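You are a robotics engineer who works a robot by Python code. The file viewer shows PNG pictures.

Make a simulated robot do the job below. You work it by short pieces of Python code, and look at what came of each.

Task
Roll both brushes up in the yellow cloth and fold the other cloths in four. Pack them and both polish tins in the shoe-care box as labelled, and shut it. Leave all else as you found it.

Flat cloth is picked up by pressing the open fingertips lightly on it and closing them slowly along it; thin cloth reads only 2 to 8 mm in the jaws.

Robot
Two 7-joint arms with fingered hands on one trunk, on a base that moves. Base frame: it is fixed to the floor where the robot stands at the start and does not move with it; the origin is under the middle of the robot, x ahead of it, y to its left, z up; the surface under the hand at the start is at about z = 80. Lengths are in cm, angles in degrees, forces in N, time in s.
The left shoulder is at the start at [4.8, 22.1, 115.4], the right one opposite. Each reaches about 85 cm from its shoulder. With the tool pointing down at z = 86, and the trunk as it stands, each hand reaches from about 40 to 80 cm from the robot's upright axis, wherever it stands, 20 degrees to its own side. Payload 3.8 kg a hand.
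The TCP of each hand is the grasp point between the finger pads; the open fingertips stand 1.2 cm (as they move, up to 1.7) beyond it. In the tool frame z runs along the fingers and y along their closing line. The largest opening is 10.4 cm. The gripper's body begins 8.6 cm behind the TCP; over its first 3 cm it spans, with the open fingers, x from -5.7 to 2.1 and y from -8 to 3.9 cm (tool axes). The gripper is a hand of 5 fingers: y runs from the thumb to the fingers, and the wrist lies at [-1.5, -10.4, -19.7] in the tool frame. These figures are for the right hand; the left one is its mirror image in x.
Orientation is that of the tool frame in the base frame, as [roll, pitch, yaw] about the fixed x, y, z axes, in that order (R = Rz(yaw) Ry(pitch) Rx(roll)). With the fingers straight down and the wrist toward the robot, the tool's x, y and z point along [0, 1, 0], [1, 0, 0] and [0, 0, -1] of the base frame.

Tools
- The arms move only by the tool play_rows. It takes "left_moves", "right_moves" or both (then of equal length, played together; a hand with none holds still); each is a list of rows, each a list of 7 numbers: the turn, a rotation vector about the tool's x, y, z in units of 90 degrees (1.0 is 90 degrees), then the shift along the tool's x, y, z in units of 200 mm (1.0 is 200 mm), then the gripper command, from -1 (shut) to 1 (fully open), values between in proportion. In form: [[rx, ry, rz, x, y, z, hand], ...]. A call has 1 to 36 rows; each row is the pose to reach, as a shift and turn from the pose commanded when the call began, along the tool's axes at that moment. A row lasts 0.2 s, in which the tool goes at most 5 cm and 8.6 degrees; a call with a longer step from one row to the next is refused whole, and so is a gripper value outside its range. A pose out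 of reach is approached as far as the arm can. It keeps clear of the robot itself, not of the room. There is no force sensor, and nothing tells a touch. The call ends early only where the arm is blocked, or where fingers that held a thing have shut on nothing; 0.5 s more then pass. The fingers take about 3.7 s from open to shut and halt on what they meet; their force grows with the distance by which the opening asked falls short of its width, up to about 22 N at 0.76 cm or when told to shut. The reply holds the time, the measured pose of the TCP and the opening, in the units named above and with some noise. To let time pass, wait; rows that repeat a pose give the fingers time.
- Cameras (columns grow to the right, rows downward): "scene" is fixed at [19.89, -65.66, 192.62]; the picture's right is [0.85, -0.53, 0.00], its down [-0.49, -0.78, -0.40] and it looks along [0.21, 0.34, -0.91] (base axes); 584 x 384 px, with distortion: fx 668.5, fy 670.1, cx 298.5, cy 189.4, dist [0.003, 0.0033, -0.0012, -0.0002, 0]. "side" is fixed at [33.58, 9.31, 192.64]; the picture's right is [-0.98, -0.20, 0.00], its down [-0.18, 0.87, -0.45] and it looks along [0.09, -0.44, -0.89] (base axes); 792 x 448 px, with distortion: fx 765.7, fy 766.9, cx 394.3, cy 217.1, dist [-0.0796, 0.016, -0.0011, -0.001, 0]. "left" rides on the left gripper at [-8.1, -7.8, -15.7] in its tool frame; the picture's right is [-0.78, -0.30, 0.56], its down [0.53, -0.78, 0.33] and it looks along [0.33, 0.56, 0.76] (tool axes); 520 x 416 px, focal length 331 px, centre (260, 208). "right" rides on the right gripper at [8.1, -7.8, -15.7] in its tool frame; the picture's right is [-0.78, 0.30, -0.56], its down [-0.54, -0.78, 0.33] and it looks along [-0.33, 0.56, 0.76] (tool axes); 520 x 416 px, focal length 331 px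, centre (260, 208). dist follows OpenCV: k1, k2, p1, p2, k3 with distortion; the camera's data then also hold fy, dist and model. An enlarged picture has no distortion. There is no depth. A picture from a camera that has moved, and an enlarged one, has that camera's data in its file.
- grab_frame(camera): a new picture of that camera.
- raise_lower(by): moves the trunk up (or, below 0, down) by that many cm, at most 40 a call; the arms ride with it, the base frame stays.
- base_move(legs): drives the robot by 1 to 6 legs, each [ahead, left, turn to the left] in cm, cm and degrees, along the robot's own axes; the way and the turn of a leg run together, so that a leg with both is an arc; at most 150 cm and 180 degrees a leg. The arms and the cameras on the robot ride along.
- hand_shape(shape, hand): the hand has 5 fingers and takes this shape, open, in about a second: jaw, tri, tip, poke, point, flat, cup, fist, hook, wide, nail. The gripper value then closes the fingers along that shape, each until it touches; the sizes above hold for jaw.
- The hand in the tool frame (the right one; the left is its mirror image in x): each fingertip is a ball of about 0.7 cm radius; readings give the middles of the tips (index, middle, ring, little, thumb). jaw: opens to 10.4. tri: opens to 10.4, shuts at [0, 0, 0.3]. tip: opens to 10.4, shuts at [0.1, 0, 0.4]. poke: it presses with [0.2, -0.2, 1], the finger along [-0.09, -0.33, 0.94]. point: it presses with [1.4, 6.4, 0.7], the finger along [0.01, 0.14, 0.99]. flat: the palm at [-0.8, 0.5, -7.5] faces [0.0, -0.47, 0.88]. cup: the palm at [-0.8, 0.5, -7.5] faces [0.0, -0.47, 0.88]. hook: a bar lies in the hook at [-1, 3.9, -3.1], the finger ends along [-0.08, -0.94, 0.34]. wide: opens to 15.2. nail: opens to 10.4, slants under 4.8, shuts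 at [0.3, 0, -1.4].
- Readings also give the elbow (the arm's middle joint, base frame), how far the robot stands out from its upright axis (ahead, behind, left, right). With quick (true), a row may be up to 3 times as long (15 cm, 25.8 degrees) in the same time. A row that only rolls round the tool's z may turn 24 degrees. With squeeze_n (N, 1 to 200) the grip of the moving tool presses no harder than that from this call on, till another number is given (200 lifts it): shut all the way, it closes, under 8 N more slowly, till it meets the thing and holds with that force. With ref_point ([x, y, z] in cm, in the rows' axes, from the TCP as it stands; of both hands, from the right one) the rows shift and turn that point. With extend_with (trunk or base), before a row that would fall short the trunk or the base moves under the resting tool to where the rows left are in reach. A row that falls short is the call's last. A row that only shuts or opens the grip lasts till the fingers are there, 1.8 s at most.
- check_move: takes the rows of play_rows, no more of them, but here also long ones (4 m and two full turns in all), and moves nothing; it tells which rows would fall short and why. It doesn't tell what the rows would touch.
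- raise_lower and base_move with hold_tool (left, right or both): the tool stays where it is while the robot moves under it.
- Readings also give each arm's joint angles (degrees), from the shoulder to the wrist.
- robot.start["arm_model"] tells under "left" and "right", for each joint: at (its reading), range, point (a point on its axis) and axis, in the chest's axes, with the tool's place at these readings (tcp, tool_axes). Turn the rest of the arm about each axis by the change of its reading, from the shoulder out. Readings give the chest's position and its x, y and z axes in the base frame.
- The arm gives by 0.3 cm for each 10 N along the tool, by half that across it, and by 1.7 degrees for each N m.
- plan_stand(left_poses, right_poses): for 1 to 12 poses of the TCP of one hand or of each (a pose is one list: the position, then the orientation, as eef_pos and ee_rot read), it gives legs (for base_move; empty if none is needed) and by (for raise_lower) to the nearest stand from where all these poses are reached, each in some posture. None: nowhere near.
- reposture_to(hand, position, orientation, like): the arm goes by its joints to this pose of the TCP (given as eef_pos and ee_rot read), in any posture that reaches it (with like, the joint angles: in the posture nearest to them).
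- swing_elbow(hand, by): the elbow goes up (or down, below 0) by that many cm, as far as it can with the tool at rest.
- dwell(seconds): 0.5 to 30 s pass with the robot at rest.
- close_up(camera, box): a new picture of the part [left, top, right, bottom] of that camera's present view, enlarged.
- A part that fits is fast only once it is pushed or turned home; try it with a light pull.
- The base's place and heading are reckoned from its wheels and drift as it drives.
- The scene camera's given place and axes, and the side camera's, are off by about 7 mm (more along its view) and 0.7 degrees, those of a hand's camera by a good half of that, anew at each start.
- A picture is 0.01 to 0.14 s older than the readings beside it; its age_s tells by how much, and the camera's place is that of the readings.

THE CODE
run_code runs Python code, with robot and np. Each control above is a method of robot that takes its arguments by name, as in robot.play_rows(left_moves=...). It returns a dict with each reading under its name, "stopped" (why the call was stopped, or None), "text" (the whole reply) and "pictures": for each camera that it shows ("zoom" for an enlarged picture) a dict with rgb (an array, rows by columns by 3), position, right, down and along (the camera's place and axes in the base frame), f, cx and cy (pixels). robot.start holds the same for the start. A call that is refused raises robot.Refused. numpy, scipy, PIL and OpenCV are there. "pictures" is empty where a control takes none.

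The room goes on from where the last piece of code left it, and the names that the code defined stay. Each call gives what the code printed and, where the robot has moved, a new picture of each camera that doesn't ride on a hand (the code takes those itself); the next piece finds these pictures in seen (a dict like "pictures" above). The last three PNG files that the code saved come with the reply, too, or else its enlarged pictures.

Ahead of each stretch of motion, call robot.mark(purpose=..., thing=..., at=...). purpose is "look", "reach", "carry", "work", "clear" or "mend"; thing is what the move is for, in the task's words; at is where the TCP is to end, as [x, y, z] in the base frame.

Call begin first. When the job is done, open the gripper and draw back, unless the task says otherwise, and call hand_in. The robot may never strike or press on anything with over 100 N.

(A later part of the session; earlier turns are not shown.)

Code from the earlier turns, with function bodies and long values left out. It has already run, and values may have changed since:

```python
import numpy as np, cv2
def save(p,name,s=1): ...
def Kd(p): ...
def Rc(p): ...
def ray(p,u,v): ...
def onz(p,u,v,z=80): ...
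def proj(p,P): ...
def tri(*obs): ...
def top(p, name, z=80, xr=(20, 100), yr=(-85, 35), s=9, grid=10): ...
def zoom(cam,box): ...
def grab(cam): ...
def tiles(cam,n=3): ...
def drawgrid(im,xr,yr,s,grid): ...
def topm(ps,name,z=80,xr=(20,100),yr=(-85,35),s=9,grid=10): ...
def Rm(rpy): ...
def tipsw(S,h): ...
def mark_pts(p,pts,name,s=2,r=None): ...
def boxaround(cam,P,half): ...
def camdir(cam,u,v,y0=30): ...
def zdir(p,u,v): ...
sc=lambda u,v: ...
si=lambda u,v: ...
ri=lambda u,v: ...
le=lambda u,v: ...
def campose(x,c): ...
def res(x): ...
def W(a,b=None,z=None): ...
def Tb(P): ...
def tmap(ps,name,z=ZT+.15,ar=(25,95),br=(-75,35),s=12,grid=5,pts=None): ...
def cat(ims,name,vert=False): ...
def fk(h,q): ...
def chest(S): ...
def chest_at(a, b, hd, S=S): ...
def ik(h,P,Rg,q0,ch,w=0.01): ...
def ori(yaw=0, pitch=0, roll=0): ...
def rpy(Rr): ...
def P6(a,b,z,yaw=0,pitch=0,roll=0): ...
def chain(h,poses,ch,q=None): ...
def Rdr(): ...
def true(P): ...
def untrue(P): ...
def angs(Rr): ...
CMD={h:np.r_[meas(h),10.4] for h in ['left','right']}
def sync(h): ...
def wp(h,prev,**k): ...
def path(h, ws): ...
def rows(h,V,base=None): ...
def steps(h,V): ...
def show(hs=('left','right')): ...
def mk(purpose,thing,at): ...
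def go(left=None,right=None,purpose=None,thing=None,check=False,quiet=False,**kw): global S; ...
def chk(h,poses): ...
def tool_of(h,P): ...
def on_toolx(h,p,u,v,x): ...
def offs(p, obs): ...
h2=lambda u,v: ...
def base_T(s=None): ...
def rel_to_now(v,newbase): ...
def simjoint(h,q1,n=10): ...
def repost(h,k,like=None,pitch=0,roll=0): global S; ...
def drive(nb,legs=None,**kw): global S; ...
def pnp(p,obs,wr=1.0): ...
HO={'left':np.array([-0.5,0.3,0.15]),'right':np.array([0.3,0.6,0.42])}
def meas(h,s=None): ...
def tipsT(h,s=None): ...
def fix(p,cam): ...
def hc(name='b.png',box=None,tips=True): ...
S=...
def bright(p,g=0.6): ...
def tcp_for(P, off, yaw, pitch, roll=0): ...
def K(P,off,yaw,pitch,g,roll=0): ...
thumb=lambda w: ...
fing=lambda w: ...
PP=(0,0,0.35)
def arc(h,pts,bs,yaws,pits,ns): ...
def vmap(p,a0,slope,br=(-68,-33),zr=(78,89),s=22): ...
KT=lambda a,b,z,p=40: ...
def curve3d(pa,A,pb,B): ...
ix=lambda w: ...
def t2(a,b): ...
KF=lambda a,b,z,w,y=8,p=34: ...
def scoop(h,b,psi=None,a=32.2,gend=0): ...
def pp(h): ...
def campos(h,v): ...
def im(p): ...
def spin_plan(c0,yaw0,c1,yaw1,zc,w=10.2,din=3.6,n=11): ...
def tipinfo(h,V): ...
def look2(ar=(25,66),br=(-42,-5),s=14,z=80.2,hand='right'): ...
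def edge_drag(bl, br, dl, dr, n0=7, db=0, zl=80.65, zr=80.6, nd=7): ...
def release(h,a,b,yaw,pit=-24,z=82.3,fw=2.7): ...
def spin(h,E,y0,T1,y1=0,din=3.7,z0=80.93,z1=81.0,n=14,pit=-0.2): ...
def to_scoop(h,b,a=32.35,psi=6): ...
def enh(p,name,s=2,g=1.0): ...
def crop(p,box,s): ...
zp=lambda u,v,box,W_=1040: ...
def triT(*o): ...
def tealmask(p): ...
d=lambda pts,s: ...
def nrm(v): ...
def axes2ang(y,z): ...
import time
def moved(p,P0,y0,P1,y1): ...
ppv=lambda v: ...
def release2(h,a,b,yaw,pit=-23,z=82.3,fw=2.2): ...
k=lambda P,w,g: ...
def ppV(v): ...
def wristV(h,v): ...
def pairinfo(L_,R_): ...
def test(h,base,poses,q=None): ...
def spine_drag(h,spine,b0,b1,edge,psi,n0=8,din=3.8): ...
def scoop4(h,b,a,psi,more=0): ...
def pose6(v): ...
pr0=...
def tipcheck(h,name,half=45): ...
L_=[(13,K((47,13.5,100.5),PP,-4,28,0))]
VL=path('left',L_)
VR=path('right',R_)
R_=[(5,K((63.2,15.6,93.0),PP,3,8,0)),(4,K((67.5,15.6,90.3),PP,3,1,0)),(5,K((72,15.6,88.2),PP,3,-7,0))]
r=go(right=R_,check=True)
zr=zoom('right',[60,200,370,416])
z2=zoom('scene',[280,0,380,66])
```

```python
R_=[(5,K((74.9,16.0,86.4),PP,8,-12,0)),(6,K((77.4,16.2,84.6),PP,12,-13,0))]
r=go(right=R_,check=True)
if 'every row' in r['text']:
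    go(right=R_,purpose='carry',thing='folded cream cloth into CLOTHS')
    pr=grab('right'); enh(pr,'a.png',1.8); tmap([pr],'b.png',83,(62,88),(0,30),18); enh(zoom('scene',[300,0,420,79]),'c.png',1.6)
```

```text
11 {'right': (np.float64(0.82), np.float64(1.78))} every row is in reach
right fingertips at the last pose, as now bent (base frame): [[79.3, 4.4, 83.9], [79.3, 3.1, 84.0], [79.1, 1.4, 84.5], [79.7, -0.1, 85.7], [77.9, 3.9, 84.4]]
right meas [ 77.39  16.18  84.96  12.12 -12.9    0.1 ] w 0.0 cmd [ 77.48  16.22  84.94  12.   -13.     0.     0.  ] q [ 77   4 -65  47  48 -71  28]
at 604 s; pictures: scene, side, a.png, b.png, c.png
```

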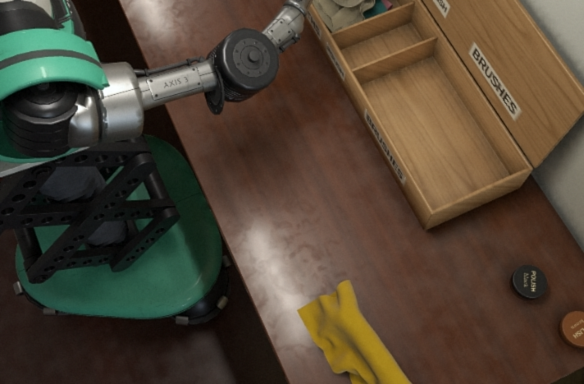

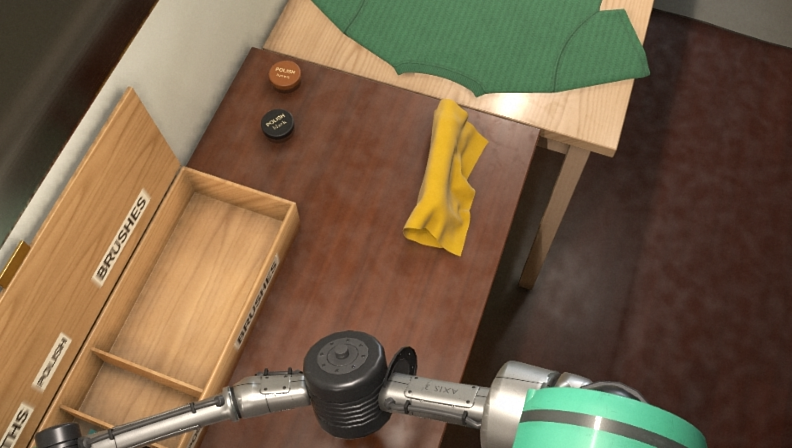

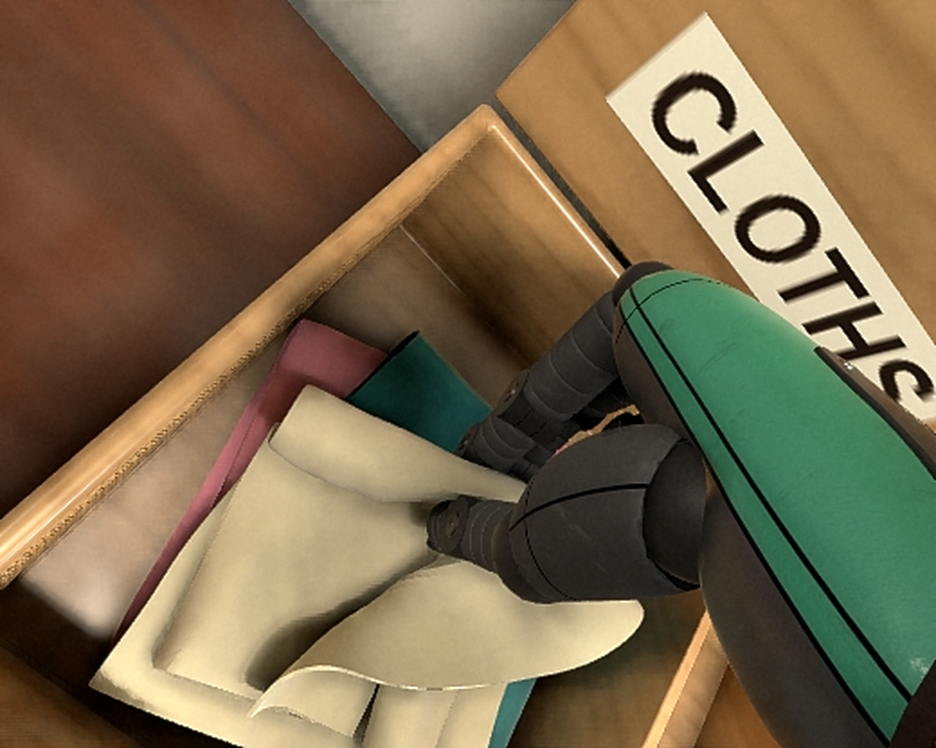

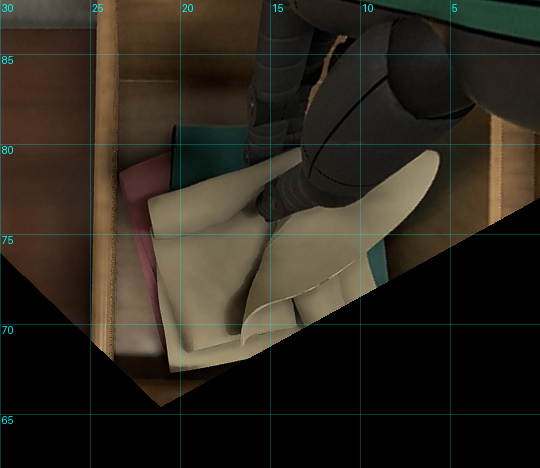

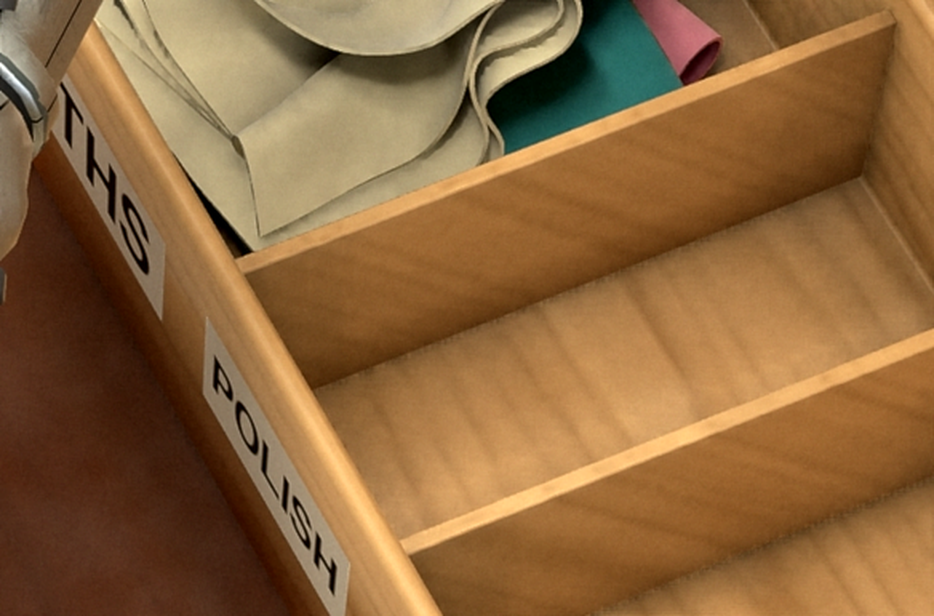

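```python
R_=[(4,K((76.9,15.4,84.6),thumb(1.5),8,-2,1.5)),(5,K((78.5,13.0,84.2),thumb(1.8),4,12,1.8)),(4,K((78.2,12.6,88.6),thumb(1.8),4,12,1.8)),(4,K((73.5,11,93),thumb(3),4,8,3))]
r=go(right=R_,check=True)
if 'every row' in r['text']:
    go(right=R_,purpose='clear',thing='cream cloth in CLOTHS')
    pr=grab('right'); enh(pr,'a.png',1.8); tmap([pr],'b.png',83.5,(62,88),(0,30),18); enh(zoom('scene',[300,0,420,79]),'c.png',1.6)
```

```text
17 {'right': (np.float64(1.91), np.float64(3.84))} every row is in reach
right fingertips at the last pose, as now bent (base frame): [[77.2, -0.4, 92.8], [77.0, -1.7, 92.8], [76.3, -3.4, 93.1], [76.3, -4.9, 94.4], [75.6, -0.7, 92.7]]
right meas [75.64 11.07 93.63  3.81  8.2  -0.1 ] w 3.03 cmd [75.71 11.15 93.61  4.    8.    0.    3.  ] q [ 74  27 -65  90  33 -74  53]
at 608 s; pictures: scene, side, a.png, b.png, c.png
```

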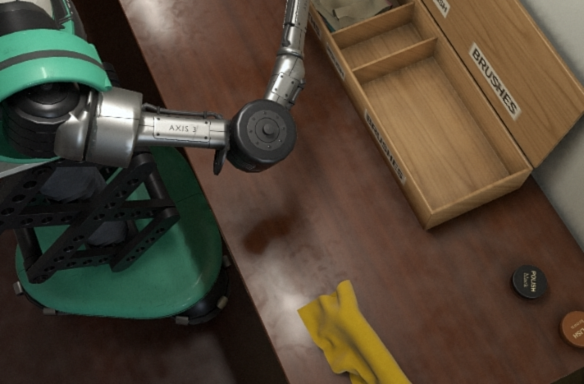

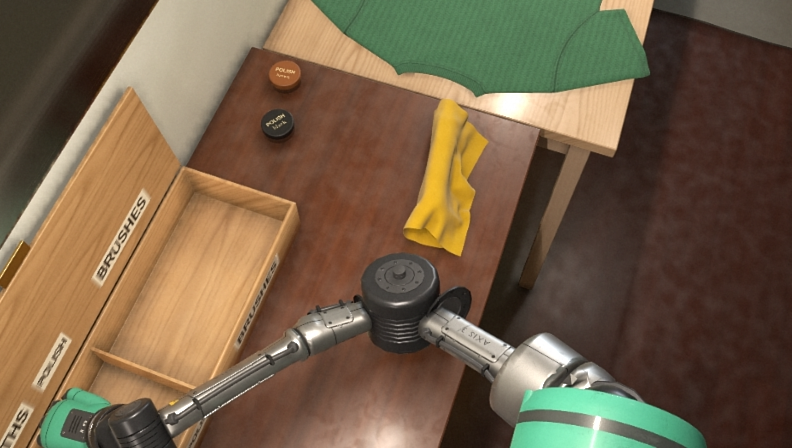

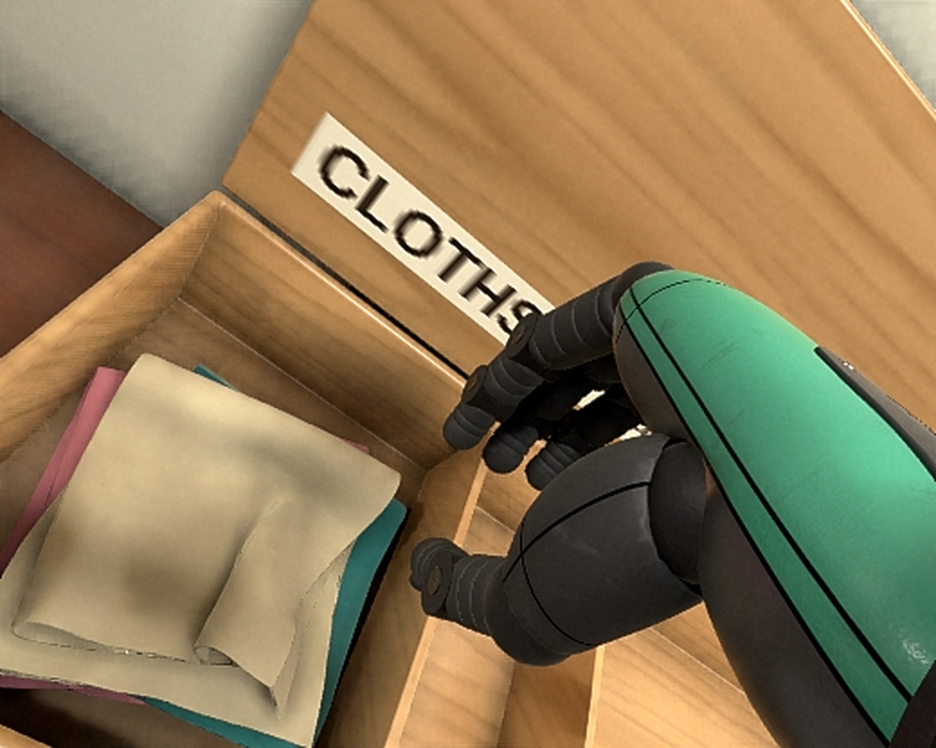

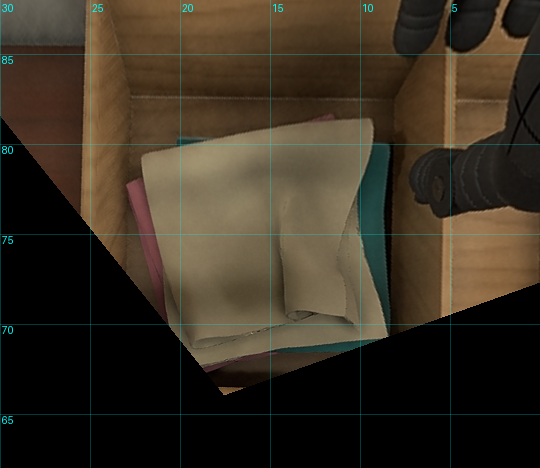

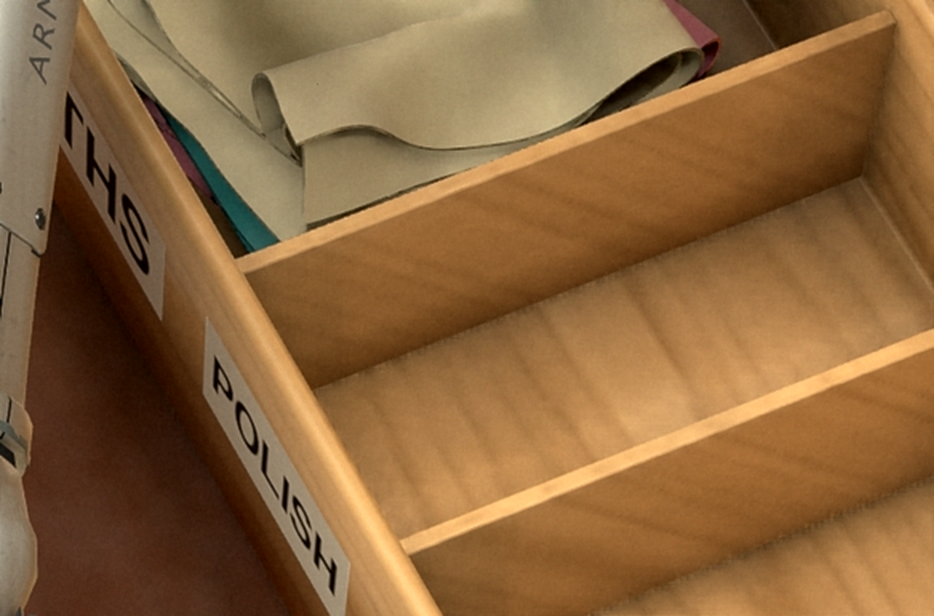

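```python
zr=zoom('right',[0,240,220,416]); z2=zoom('scene',[312,0,392,53]); enh(zr,'a.png',2); enh(z2,'b.png',2)
```

```text
at 608 s; pictures: a.png, b.png
```

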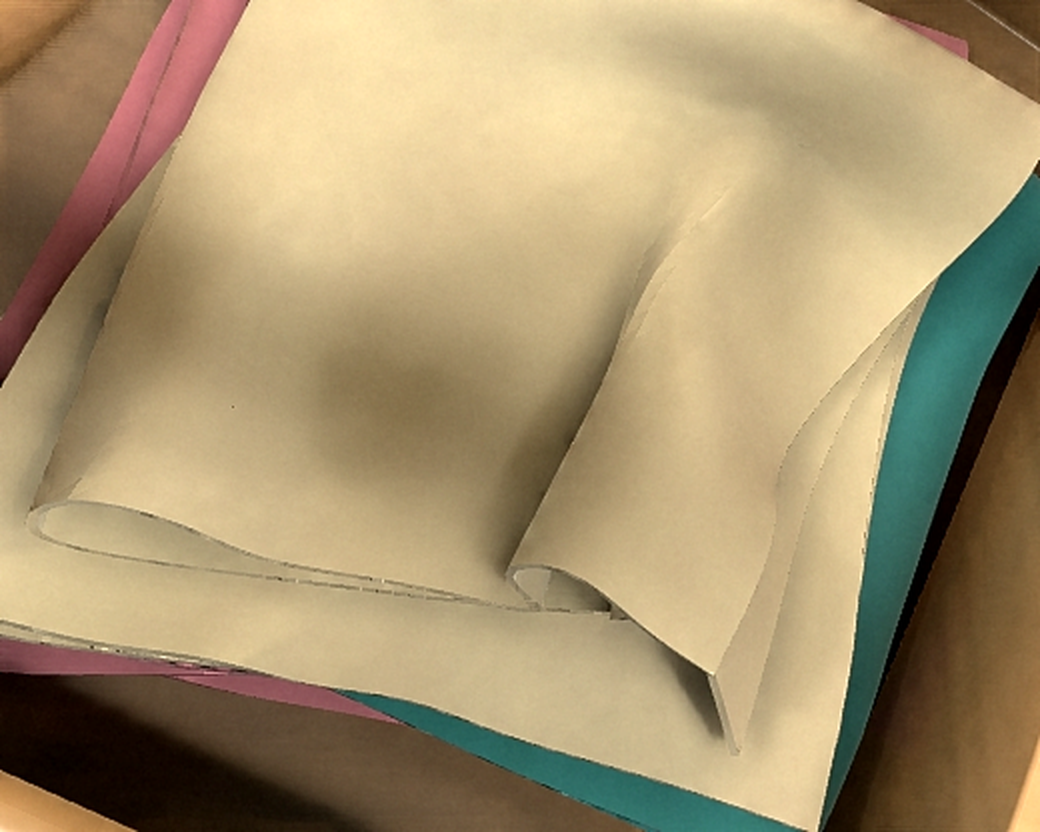

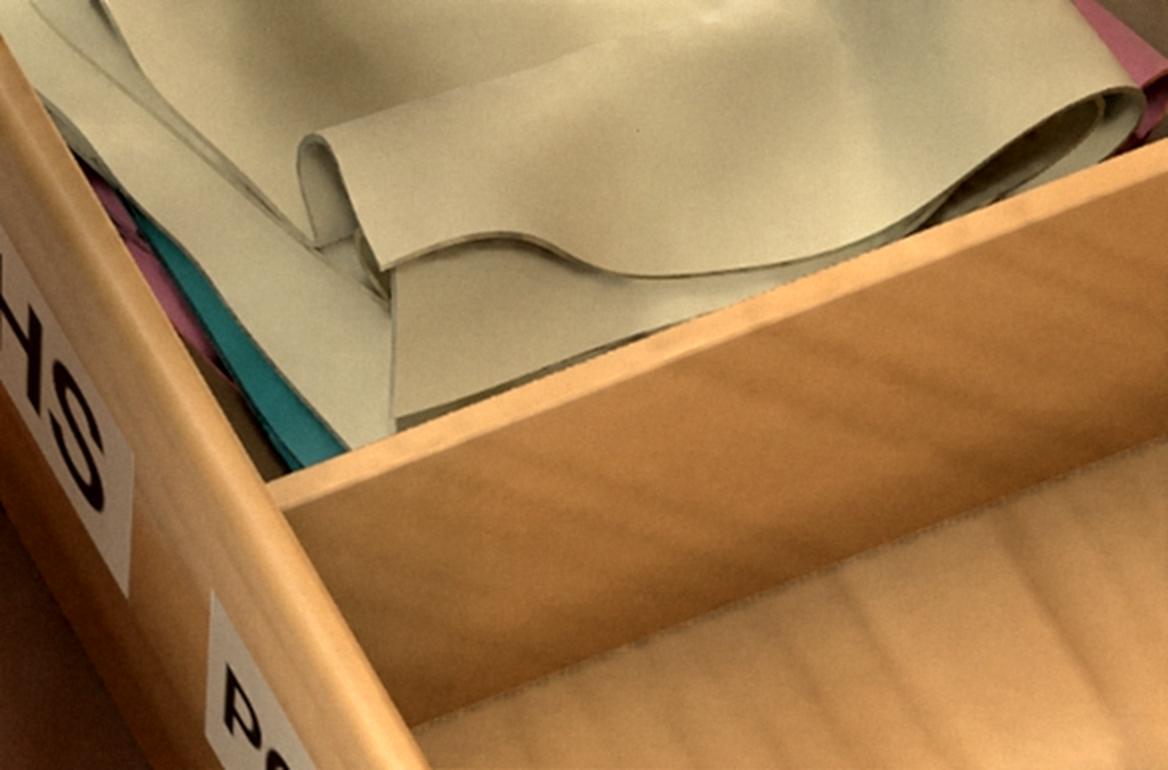

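```python
for n,a_,b_ in [('crest',(535,568),(318,135)),('foot',(540,609),(316,247)),('topcorner',(712,675),(384,270)),('3rd corner',(738,752),(397,420)),('flat hem',(400,585),(215,150))]:
    print(n,triT((zr,*d([a_],2)[0]),(z2,*d([b_],2)[0])))
```

```text
crest (array([71. , 13.8, 84.2]), [0.5, 0.5])
foot (array([70.8, 13.2, 82.7]), [0.41, 0.41])
topcorner (array([70.6, 11. , 84.6]), [0.45, 0.45])
3rd corner (array([70.2,  9.7, 83.2]), [0.46, 0.46])
flat hem (array([70.2, 15. , 83. ]), [0.36, 0.36])
at 608 s; pictures: none, as the robot has not moved
```

```python
k=lambda P,yaw=28,p=18:K(P,thumb(4),yaw,p,4)
R_=[(6,k((72.6,16.6,87.2),24,16)),(3,k((72.4,16.6,84.0))),(7,k((72.4,10.9,83.8))),(3,k((72.4,10.7,88.5))),(4,k((72,9.5,93.5),12,10))]
r=go(right=R_,check=True)
if 'every row' in r['text']:
    go(right=R_,purpose='mend',thing='smooth the pleat in the cream cloth')
    pr=grab('right'); enh(pr,'a.png',1.8); tmap([pr],'b.png',83.5,(62,88),(0,30),18); enh(zoom('scene',[300,0,420,79]),'c.png',1.6)
```

```text
23 {'right': (np.float64(1.97), np.float64(6.06))} every row is in reach
right fingertips at the last pose, as now bent (base frame): [[77.6, -0.8, 93.9], [77.7, -2.5, 93.9], [77.9, -4.1, 94.3], [77.9, -5.7, 95.5], [73.2, -1.7, 93.2]]
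right meas [74.55  9.93 94.31 12.06 10.    0.2 ] w 3.96 cmd [74.63 10.06 94.28 12.   10.    0.    4.  ] q [ 75  34 -68  95  39 -66  48]
at 613 s; pictures: scene, side, a.png, b.png, c.png
```

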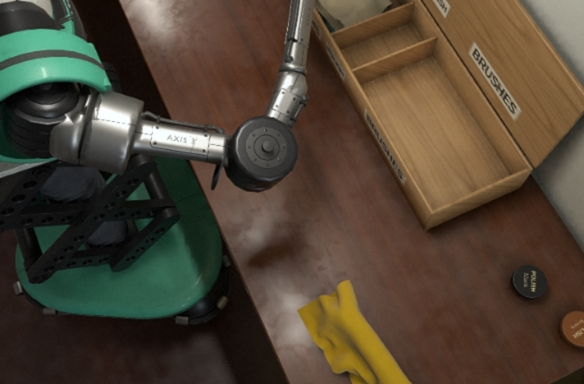

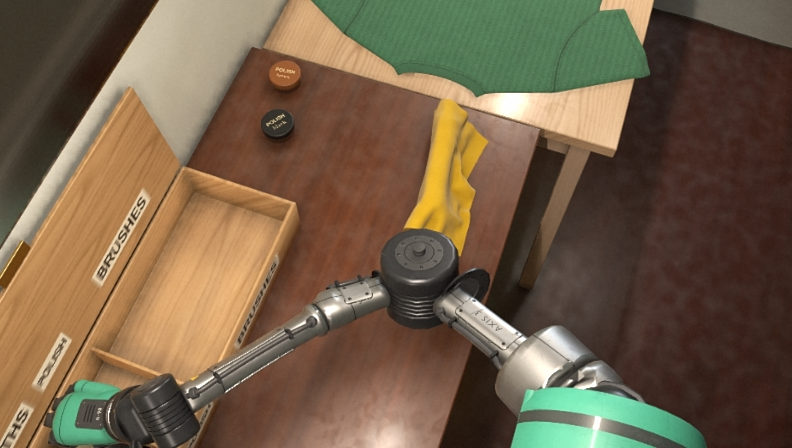

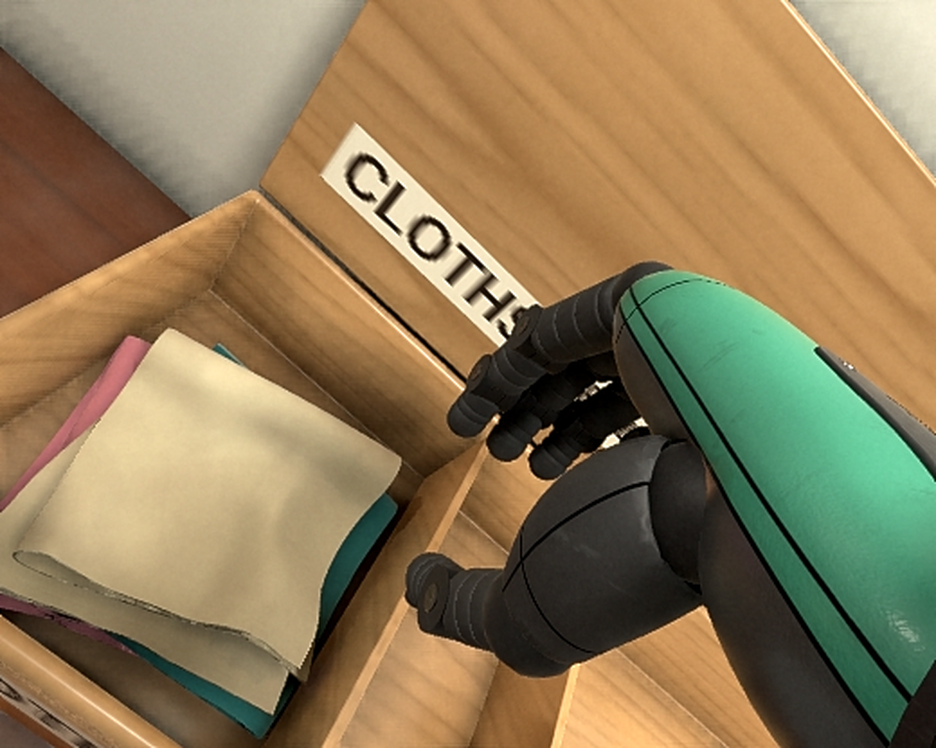

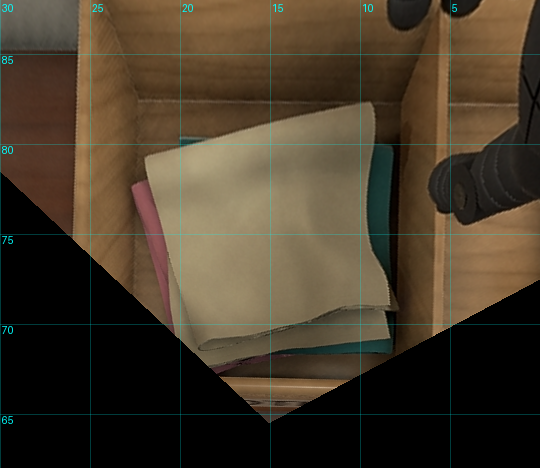

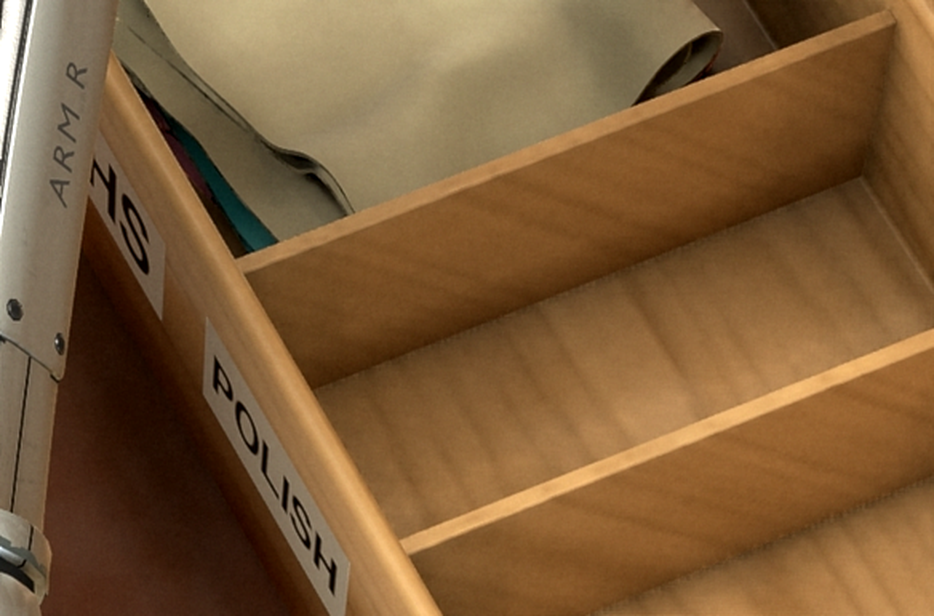

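```python
R_=[(4,dict(a=73,b=3,z=97,yaw=9,pitch=13,g=5.5)),(8,dict(a=70,b=-14,z=98,yaw=0,pitch=15,g=8.5))]
L_=[(7,K((61.5,31.5,99.8),PP,-4,22,0)),(7,K((59.5,17,96.6),PP,-3,14,0)),(4,K((63.2,15.3,93.2),PP,-2,8,0)),(4,K((67.5,15.2,90.6),PP,-2,1,0)),(5,K((72,15.2,88.5),PP,-2,-7,0))]
VL=path('left',L_); VR=path('right',R_); print(min(np.linalg.norm(campos('left',l)-campos('right',VR[min(i,len(VR)-1)])) for i,l in enumerate(VL)))
r=go(left=L_,right=R_,check=True)
if 'every row' in r['text']:
    robot.mark(purpose='carry',thing='folded grey cloth into CLOTHS',at=[float(x) for x in W(72,15.2,88.5)])
    go(left=L_,right=R_)
    pl=grab('left'); enh(pl,'a.png',1.8); tmap([pl],'b.png',87.8,(56,88),(0,30),18); enh(zoom('scene',[260,0,420,105]),'c.png',1.6); print(S['left_fingertips'])
```

```text
14.018078287317723
27 {'left': (np.float64(2.6), np.float64(1.92)), 'right': (np.float64(2.49), np.float64(1.35))} every row is in reach
left fingertips at the last pose, as now bent (base frame): [[74.6, 3.5, 88.2], [74.7, 5.0, 88.3], [74.5, 6.6, 88.8], [78.9, 7.4, 89.5], [73.1, 4.2, 88.5]]
right fingertips at the last pose, as now bent (base frame): [[70.5, -24.6, 97.9], [70.3, -26.3, 97.9], [70.0, -27.9, 98.2], [69.7, -29.3, 99.5], [65.1, -24.5, 96.6]]
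left meas [72.   15.19 88.9  -2.09 -6.8   0.1 ] w 0.0 cmd [72.04 15.2  88.85 -2.   -7.    0.    0.  ] q [ 83  15 -78  75  49 -77  58]
right meas [ 69.91 -14.05  97.98  -0.13  14.9    0.1 ] w 8.46 cmd [ 70.  -14.   98.    0.   15.    0.    8.5] q [ 67  73 -58 113  48 -56  46]
[[-0.23, 0.69, 0.44], [1.2, 0.54, 0.47], [2.71, 0.01, 0.05], [4.15, 4.05, -1.24], [0.08, -0.89, 0.38]]
at 619 s; pictures: scene, side, a.png, b.png, c.png
```

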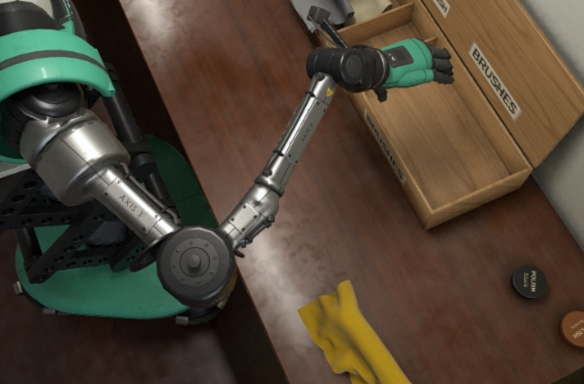

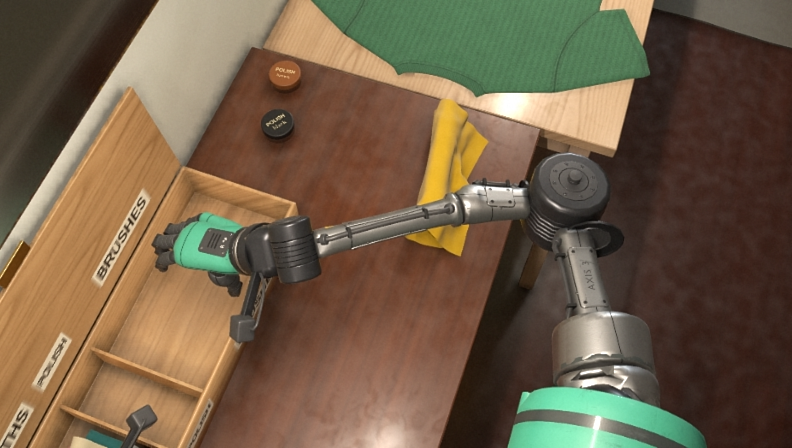

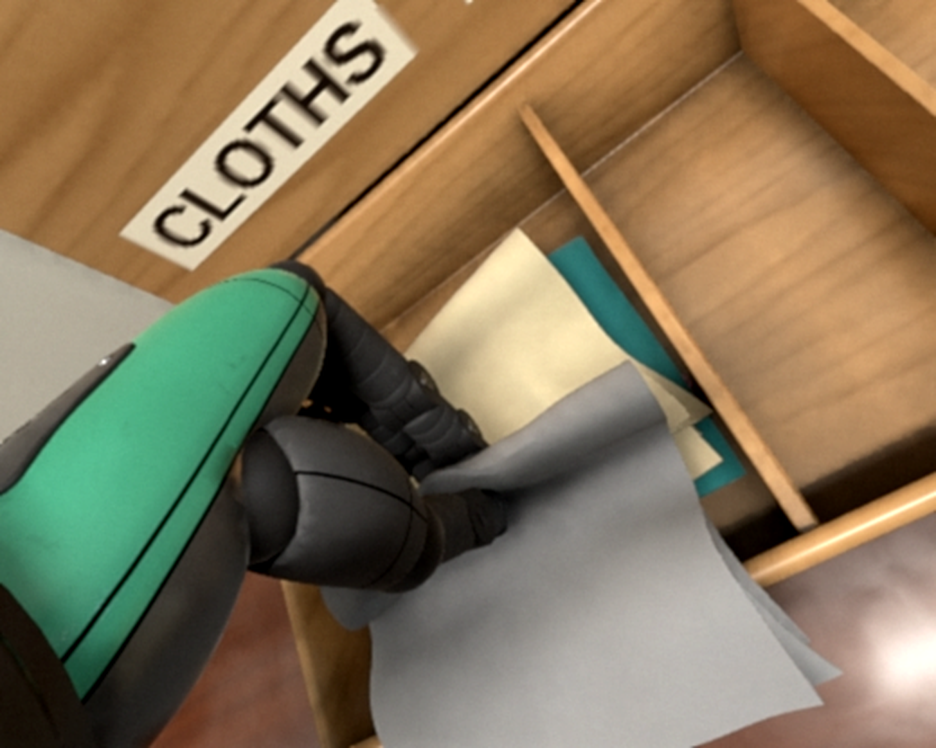

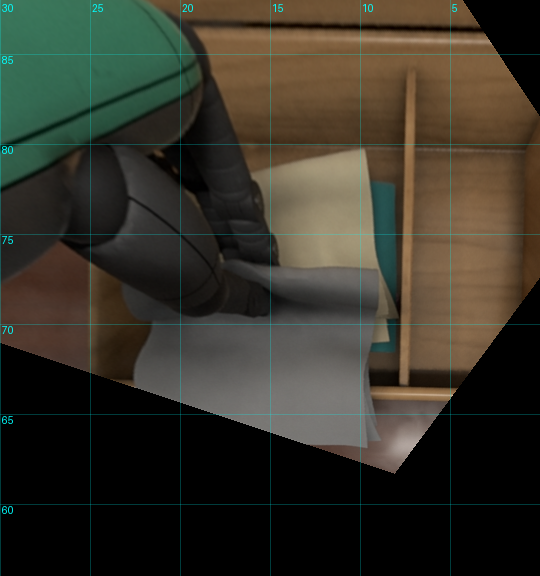

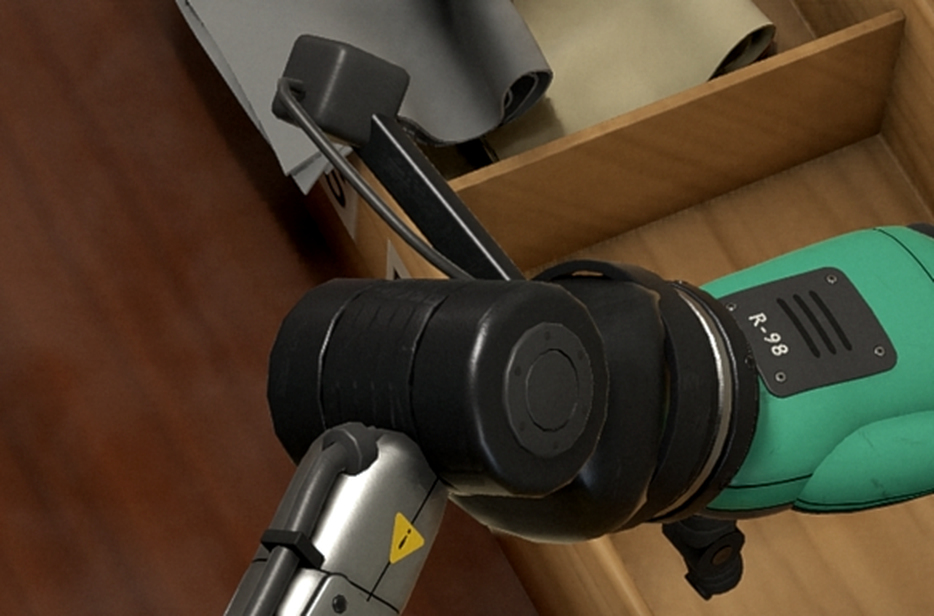

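```python
L_=[(5,K((75,14.8,87.0),PP,-3,-11,0)),(5,K((77.5,14.6,85.5),PP,-4,-13,0))]
r=go(left=L_,check=True)
if 'every row' in r['text']:
    go(left=L_,purpose='carry',thing='folded grey cloth into CLOTHS')
    pl=grab('left'); enh(pl,'a.png',1.8); tmap([pl],'b.png',84,(62,88),(0,30),18); enh(zoom('scene',[300,0,420,79]),'c.png',1.6)
```

```text
10 {'left': (np.float64(0.81), np.float64(1.01))} every row is in reach
left fingertips at the last pose, as now bent (base frame): [[80.0, 2.2, 85.1], [80.1, 3.7, 85.1], [80.0, 5.3, 85.8], [84.5, 5.9, 86.0], [78.6, 2.9, 85.6]]
left meas [ 77.53  14.52  85.87  -3.75 -12.7    0.21] w 0.0 cmd [ 77.58  14.59  85.84  -4.   -13.     0.     0.  ] q [ 86  -1 -80  39  59 -68  39]
at 622 s; pictures: scene, side, a.png, b.png, c.png
```

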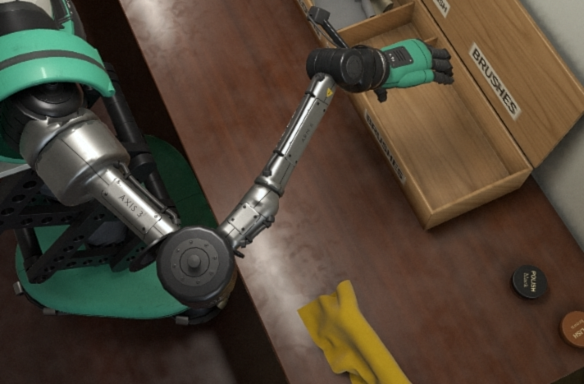

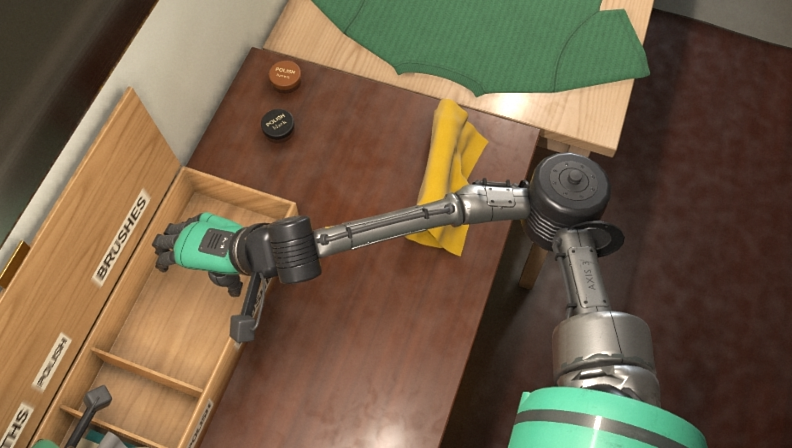

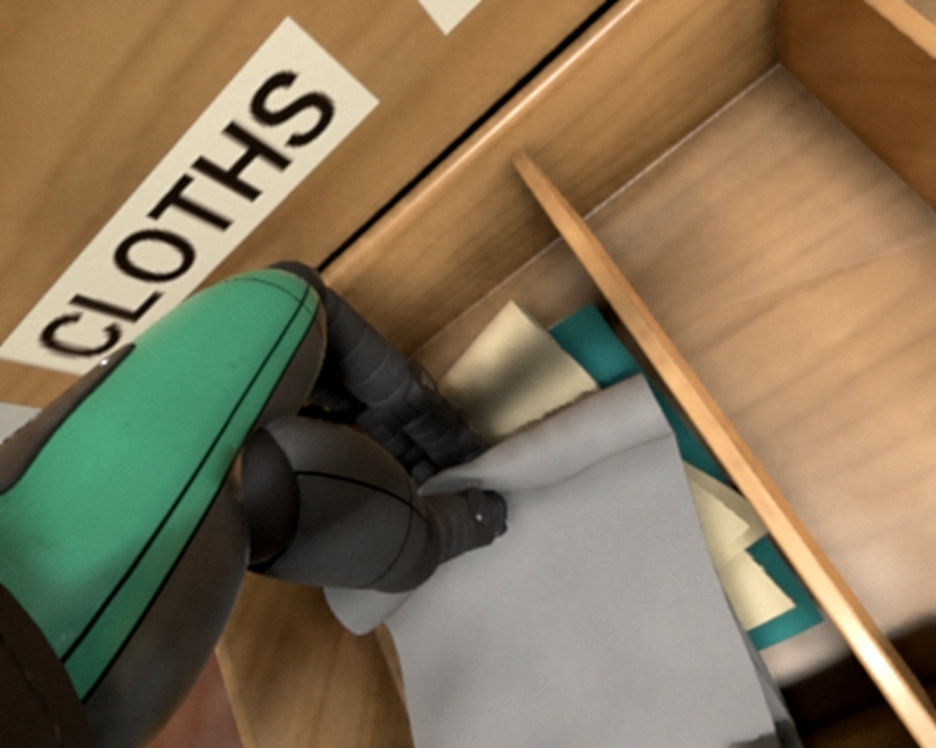

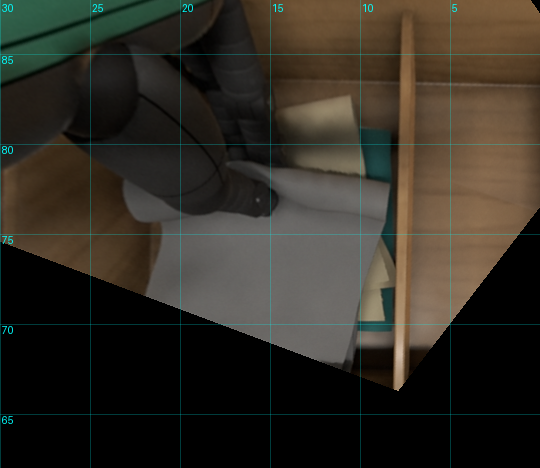

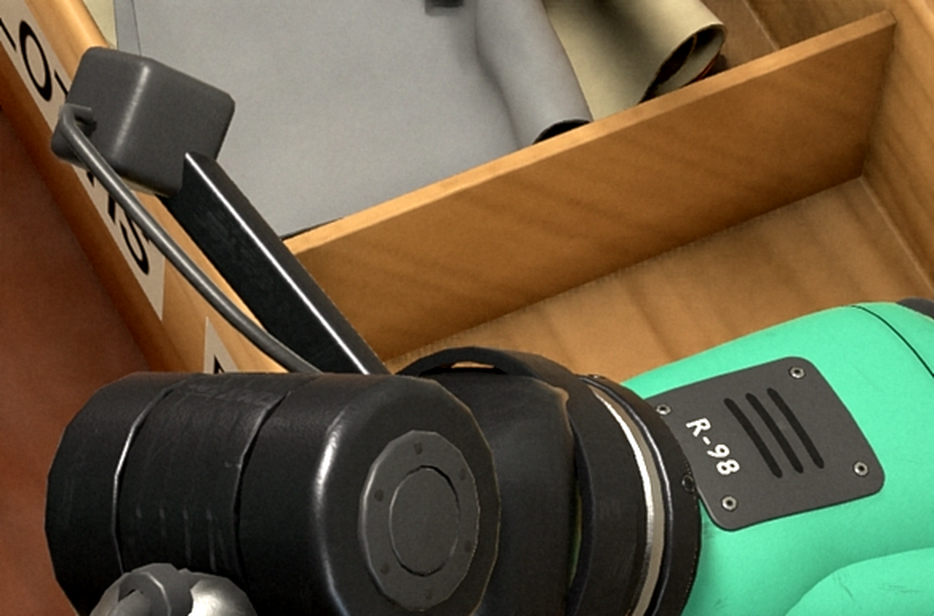

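```python
L_=[(2,K((78.2,14.6,85.4),PP,0,-9,0)),(4,K((77.7,14.8,85.5),thumb(1.5),0,1,1.5)),(4,K((78.8,16.2,85.1),thumb(1.8),-1,14,1.8)),(4,K((78.4,16.4,89.5),thumb(1.8),-2,15,1.8)),(5,K((71,19,95),thumb(4),-2,8,4))]
r=go(left=L_,check=True)
if 'every row' in r['text']:
    go(left=L_,purpose='clear',thing='grey cloth in CLOTHS')
    pl=grab('left'); enh(pl,'a.png',1.8); tmap([pl],'b.png',84.5,(62,88),(0,30),18); enh(zoom('scene',[300,0,420,79]),'c.png',1.6); print(S['left_fingertips'])
```

```text
19 {'left': (np.float64(2.21), np.float64(4.16))} every row is in reach
left fingertips at the last pose, as now bent (base frame): [[76.9, 7.0, 95.2], [76.9, 8.5, 95.2], [76.6, 10.1, 95.6], [80.7, 10.9, 97.4], [75.4, 7.6, 95.1]]
left meas [73.68 18.85 95.71 -1.86  8.3   0.4 ] w 3.84 cmd [73.71 18.91 95.68 -2.    8.    0.    4.  ] q [ 90  26 -84  91  42 -73  67]
[[-0.56, 2.74, 0.43], [1.19, 2.69, 0.44], [2.76, 2.78, -0.02], [4.27, 2.93, -1.23], [0.13, -2.7, 0.28]]
at 626 s; pictures: scene, side, a.png, b.png, c.png
```

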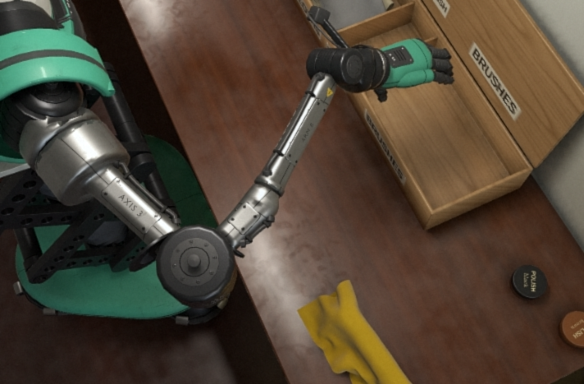

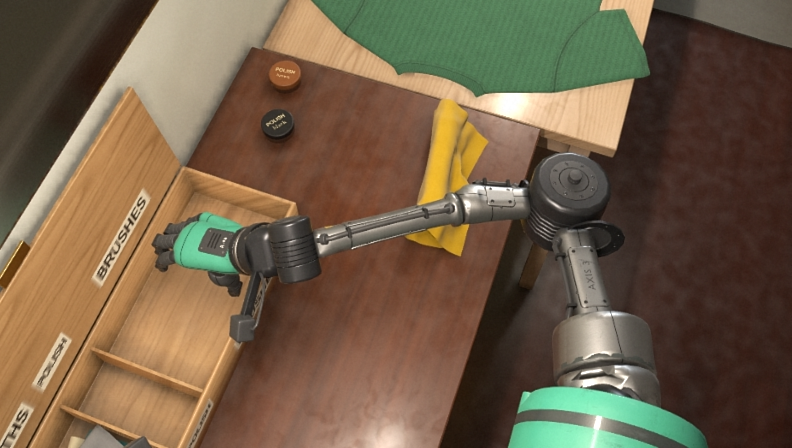

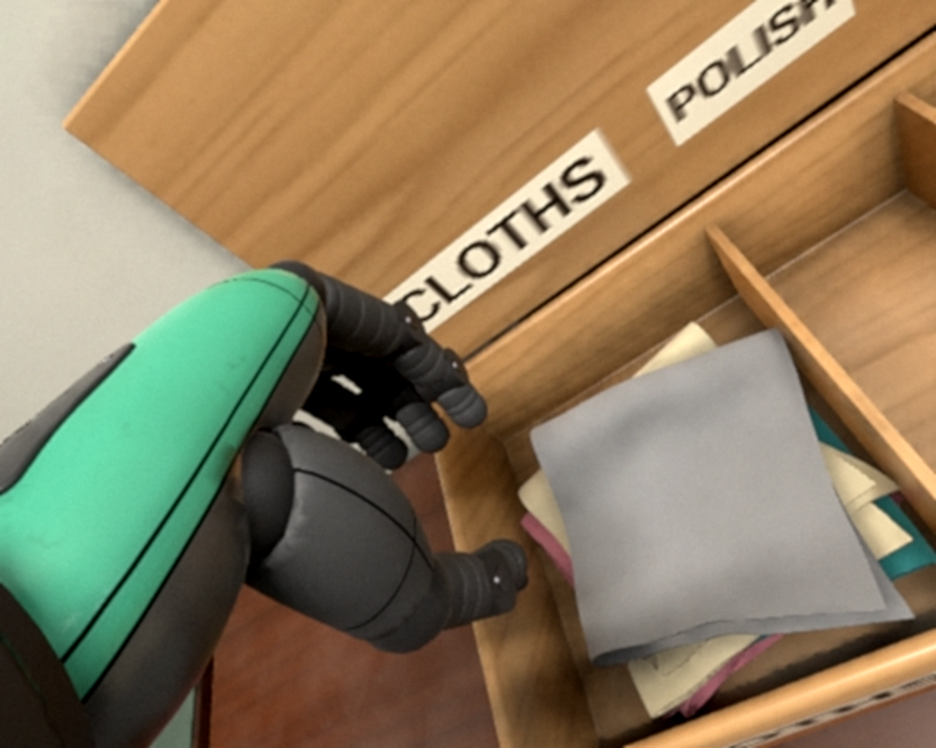

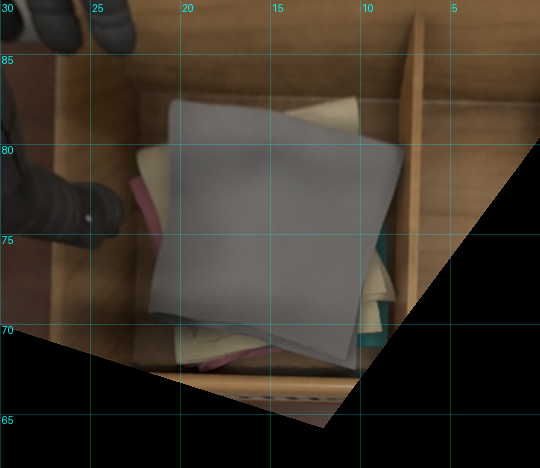

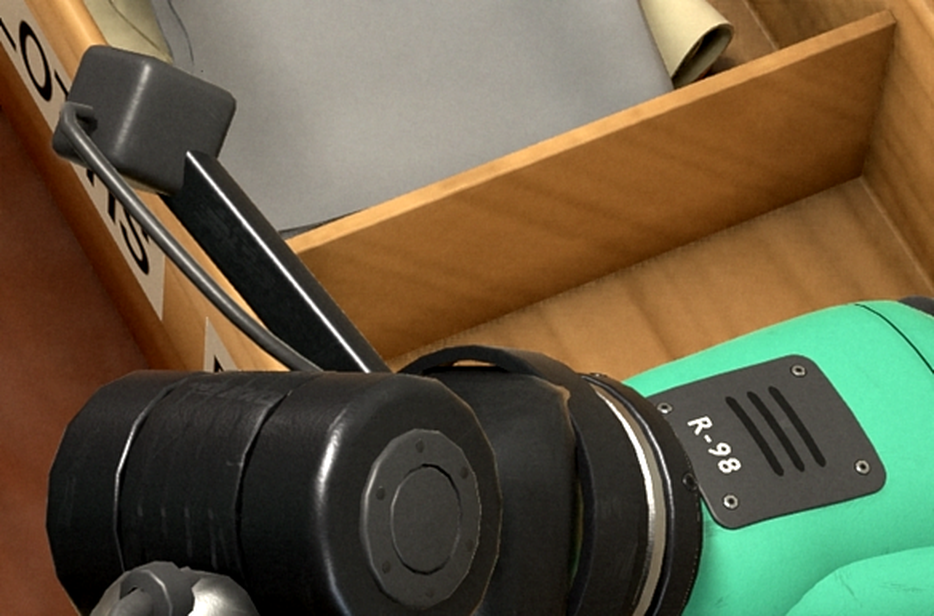

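```python
test('right',(12.5,-11.5,0),[(70,-40,98,0,15,0),(76.7,-50,81.7,-5,2,0),(79.8,-60.5,81.7,-15,3,0),(76,-20,93,5,2,0),(76,2.6,82,15,2,0),(46.3,-50,82,8,0,0),(50,-45,98,8,0,0),(76,-18,83,0,0,0)])
robot.mark(purpose='reach',thing='black polish tin',at=[float(x) for x in W(70,-40,98)])
drive((12.5,-11.5,0),hold_tool='left')
tipcheck('right','b.png'); 
pr=grab('right'); p1=grab('scene'); p2=grab('side')
cat([tmap([p],None,82.1,(68,88),(-66,-42),18) for p in (pr,p1,p2)],'a.png'); enh(pr,'c.png',1.5)
```

```text
base (12.5, -11.5, 0)
r (70, -40, 98, 0, 15, 0) [ 67.  71. -58. 115.  46. -59.  50.] 0.0 [ 28. -61. 111.]
r (76.7, -50, 81.7, -5, 2, 0) [ 63.  56. -63.  75.  55. -47.  28.] 0.03 [ 33. -56. 106.]
r (79.8, -60.5, 81.7, -15, 3, 0) [ 67.  50. -60.  50.  61. -43.  17.] 0.03 [ 36. -54. 106.]
r (76, -20, 93, 5, 2, 0) [ 77.  30. -67.  87.  43. -74.  48.] 0.03 [ 43. -46. 107.]
r (76, 2.6, 82, 15, 2, 0) [ 75. -10. -76.  44.  34. -56.  47.] 0.05 [ 44. -26. 105.]
r (46.3, -50, 82, 8, 0, 0) [ 62. 112. -91. 133.  48. -23.  39.] 0.05 [ 11. -62. 120.]
r (50, -45, 98, 8, 0, 0) [ 76. 112. -66. 141.  81. -52.  29.] 0.03 [ 10. -62. 120.]
r (76, -18, 83, 0, 0, 0) [ 78.  26. -83.  78.  41. -64.  61.] 0.05 [ 43. -44. 106.]
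legs [[0.142463708957665, -26.273674922017086, 0.2999999999999998]]
None [10.71, -13.68, -7.1] [ 12.34 -12.23   0.1 ] [11.65, -13.99, 115.9] 632.1
left meas [73.73 17.84 95.69 -2.29  8.2  -0.1 ] w 3.84 cmd [73.73 17.84 95.69 -2.29  8.2  -0.1   4.  ] q [ 87  63 -79  98  57 -55  42]
right meas [ 70.   -41.06  97.99  -0.13  14.8    0.1 ] w 8.46 cmd [ 70.   -41.06  97.99  -0.13  14.8    0.1    8.5 ] q [ 67  73 -58 113  48 -55  46]
at 632 s; pictures: scene, side, b.png, a.png, c.png
```

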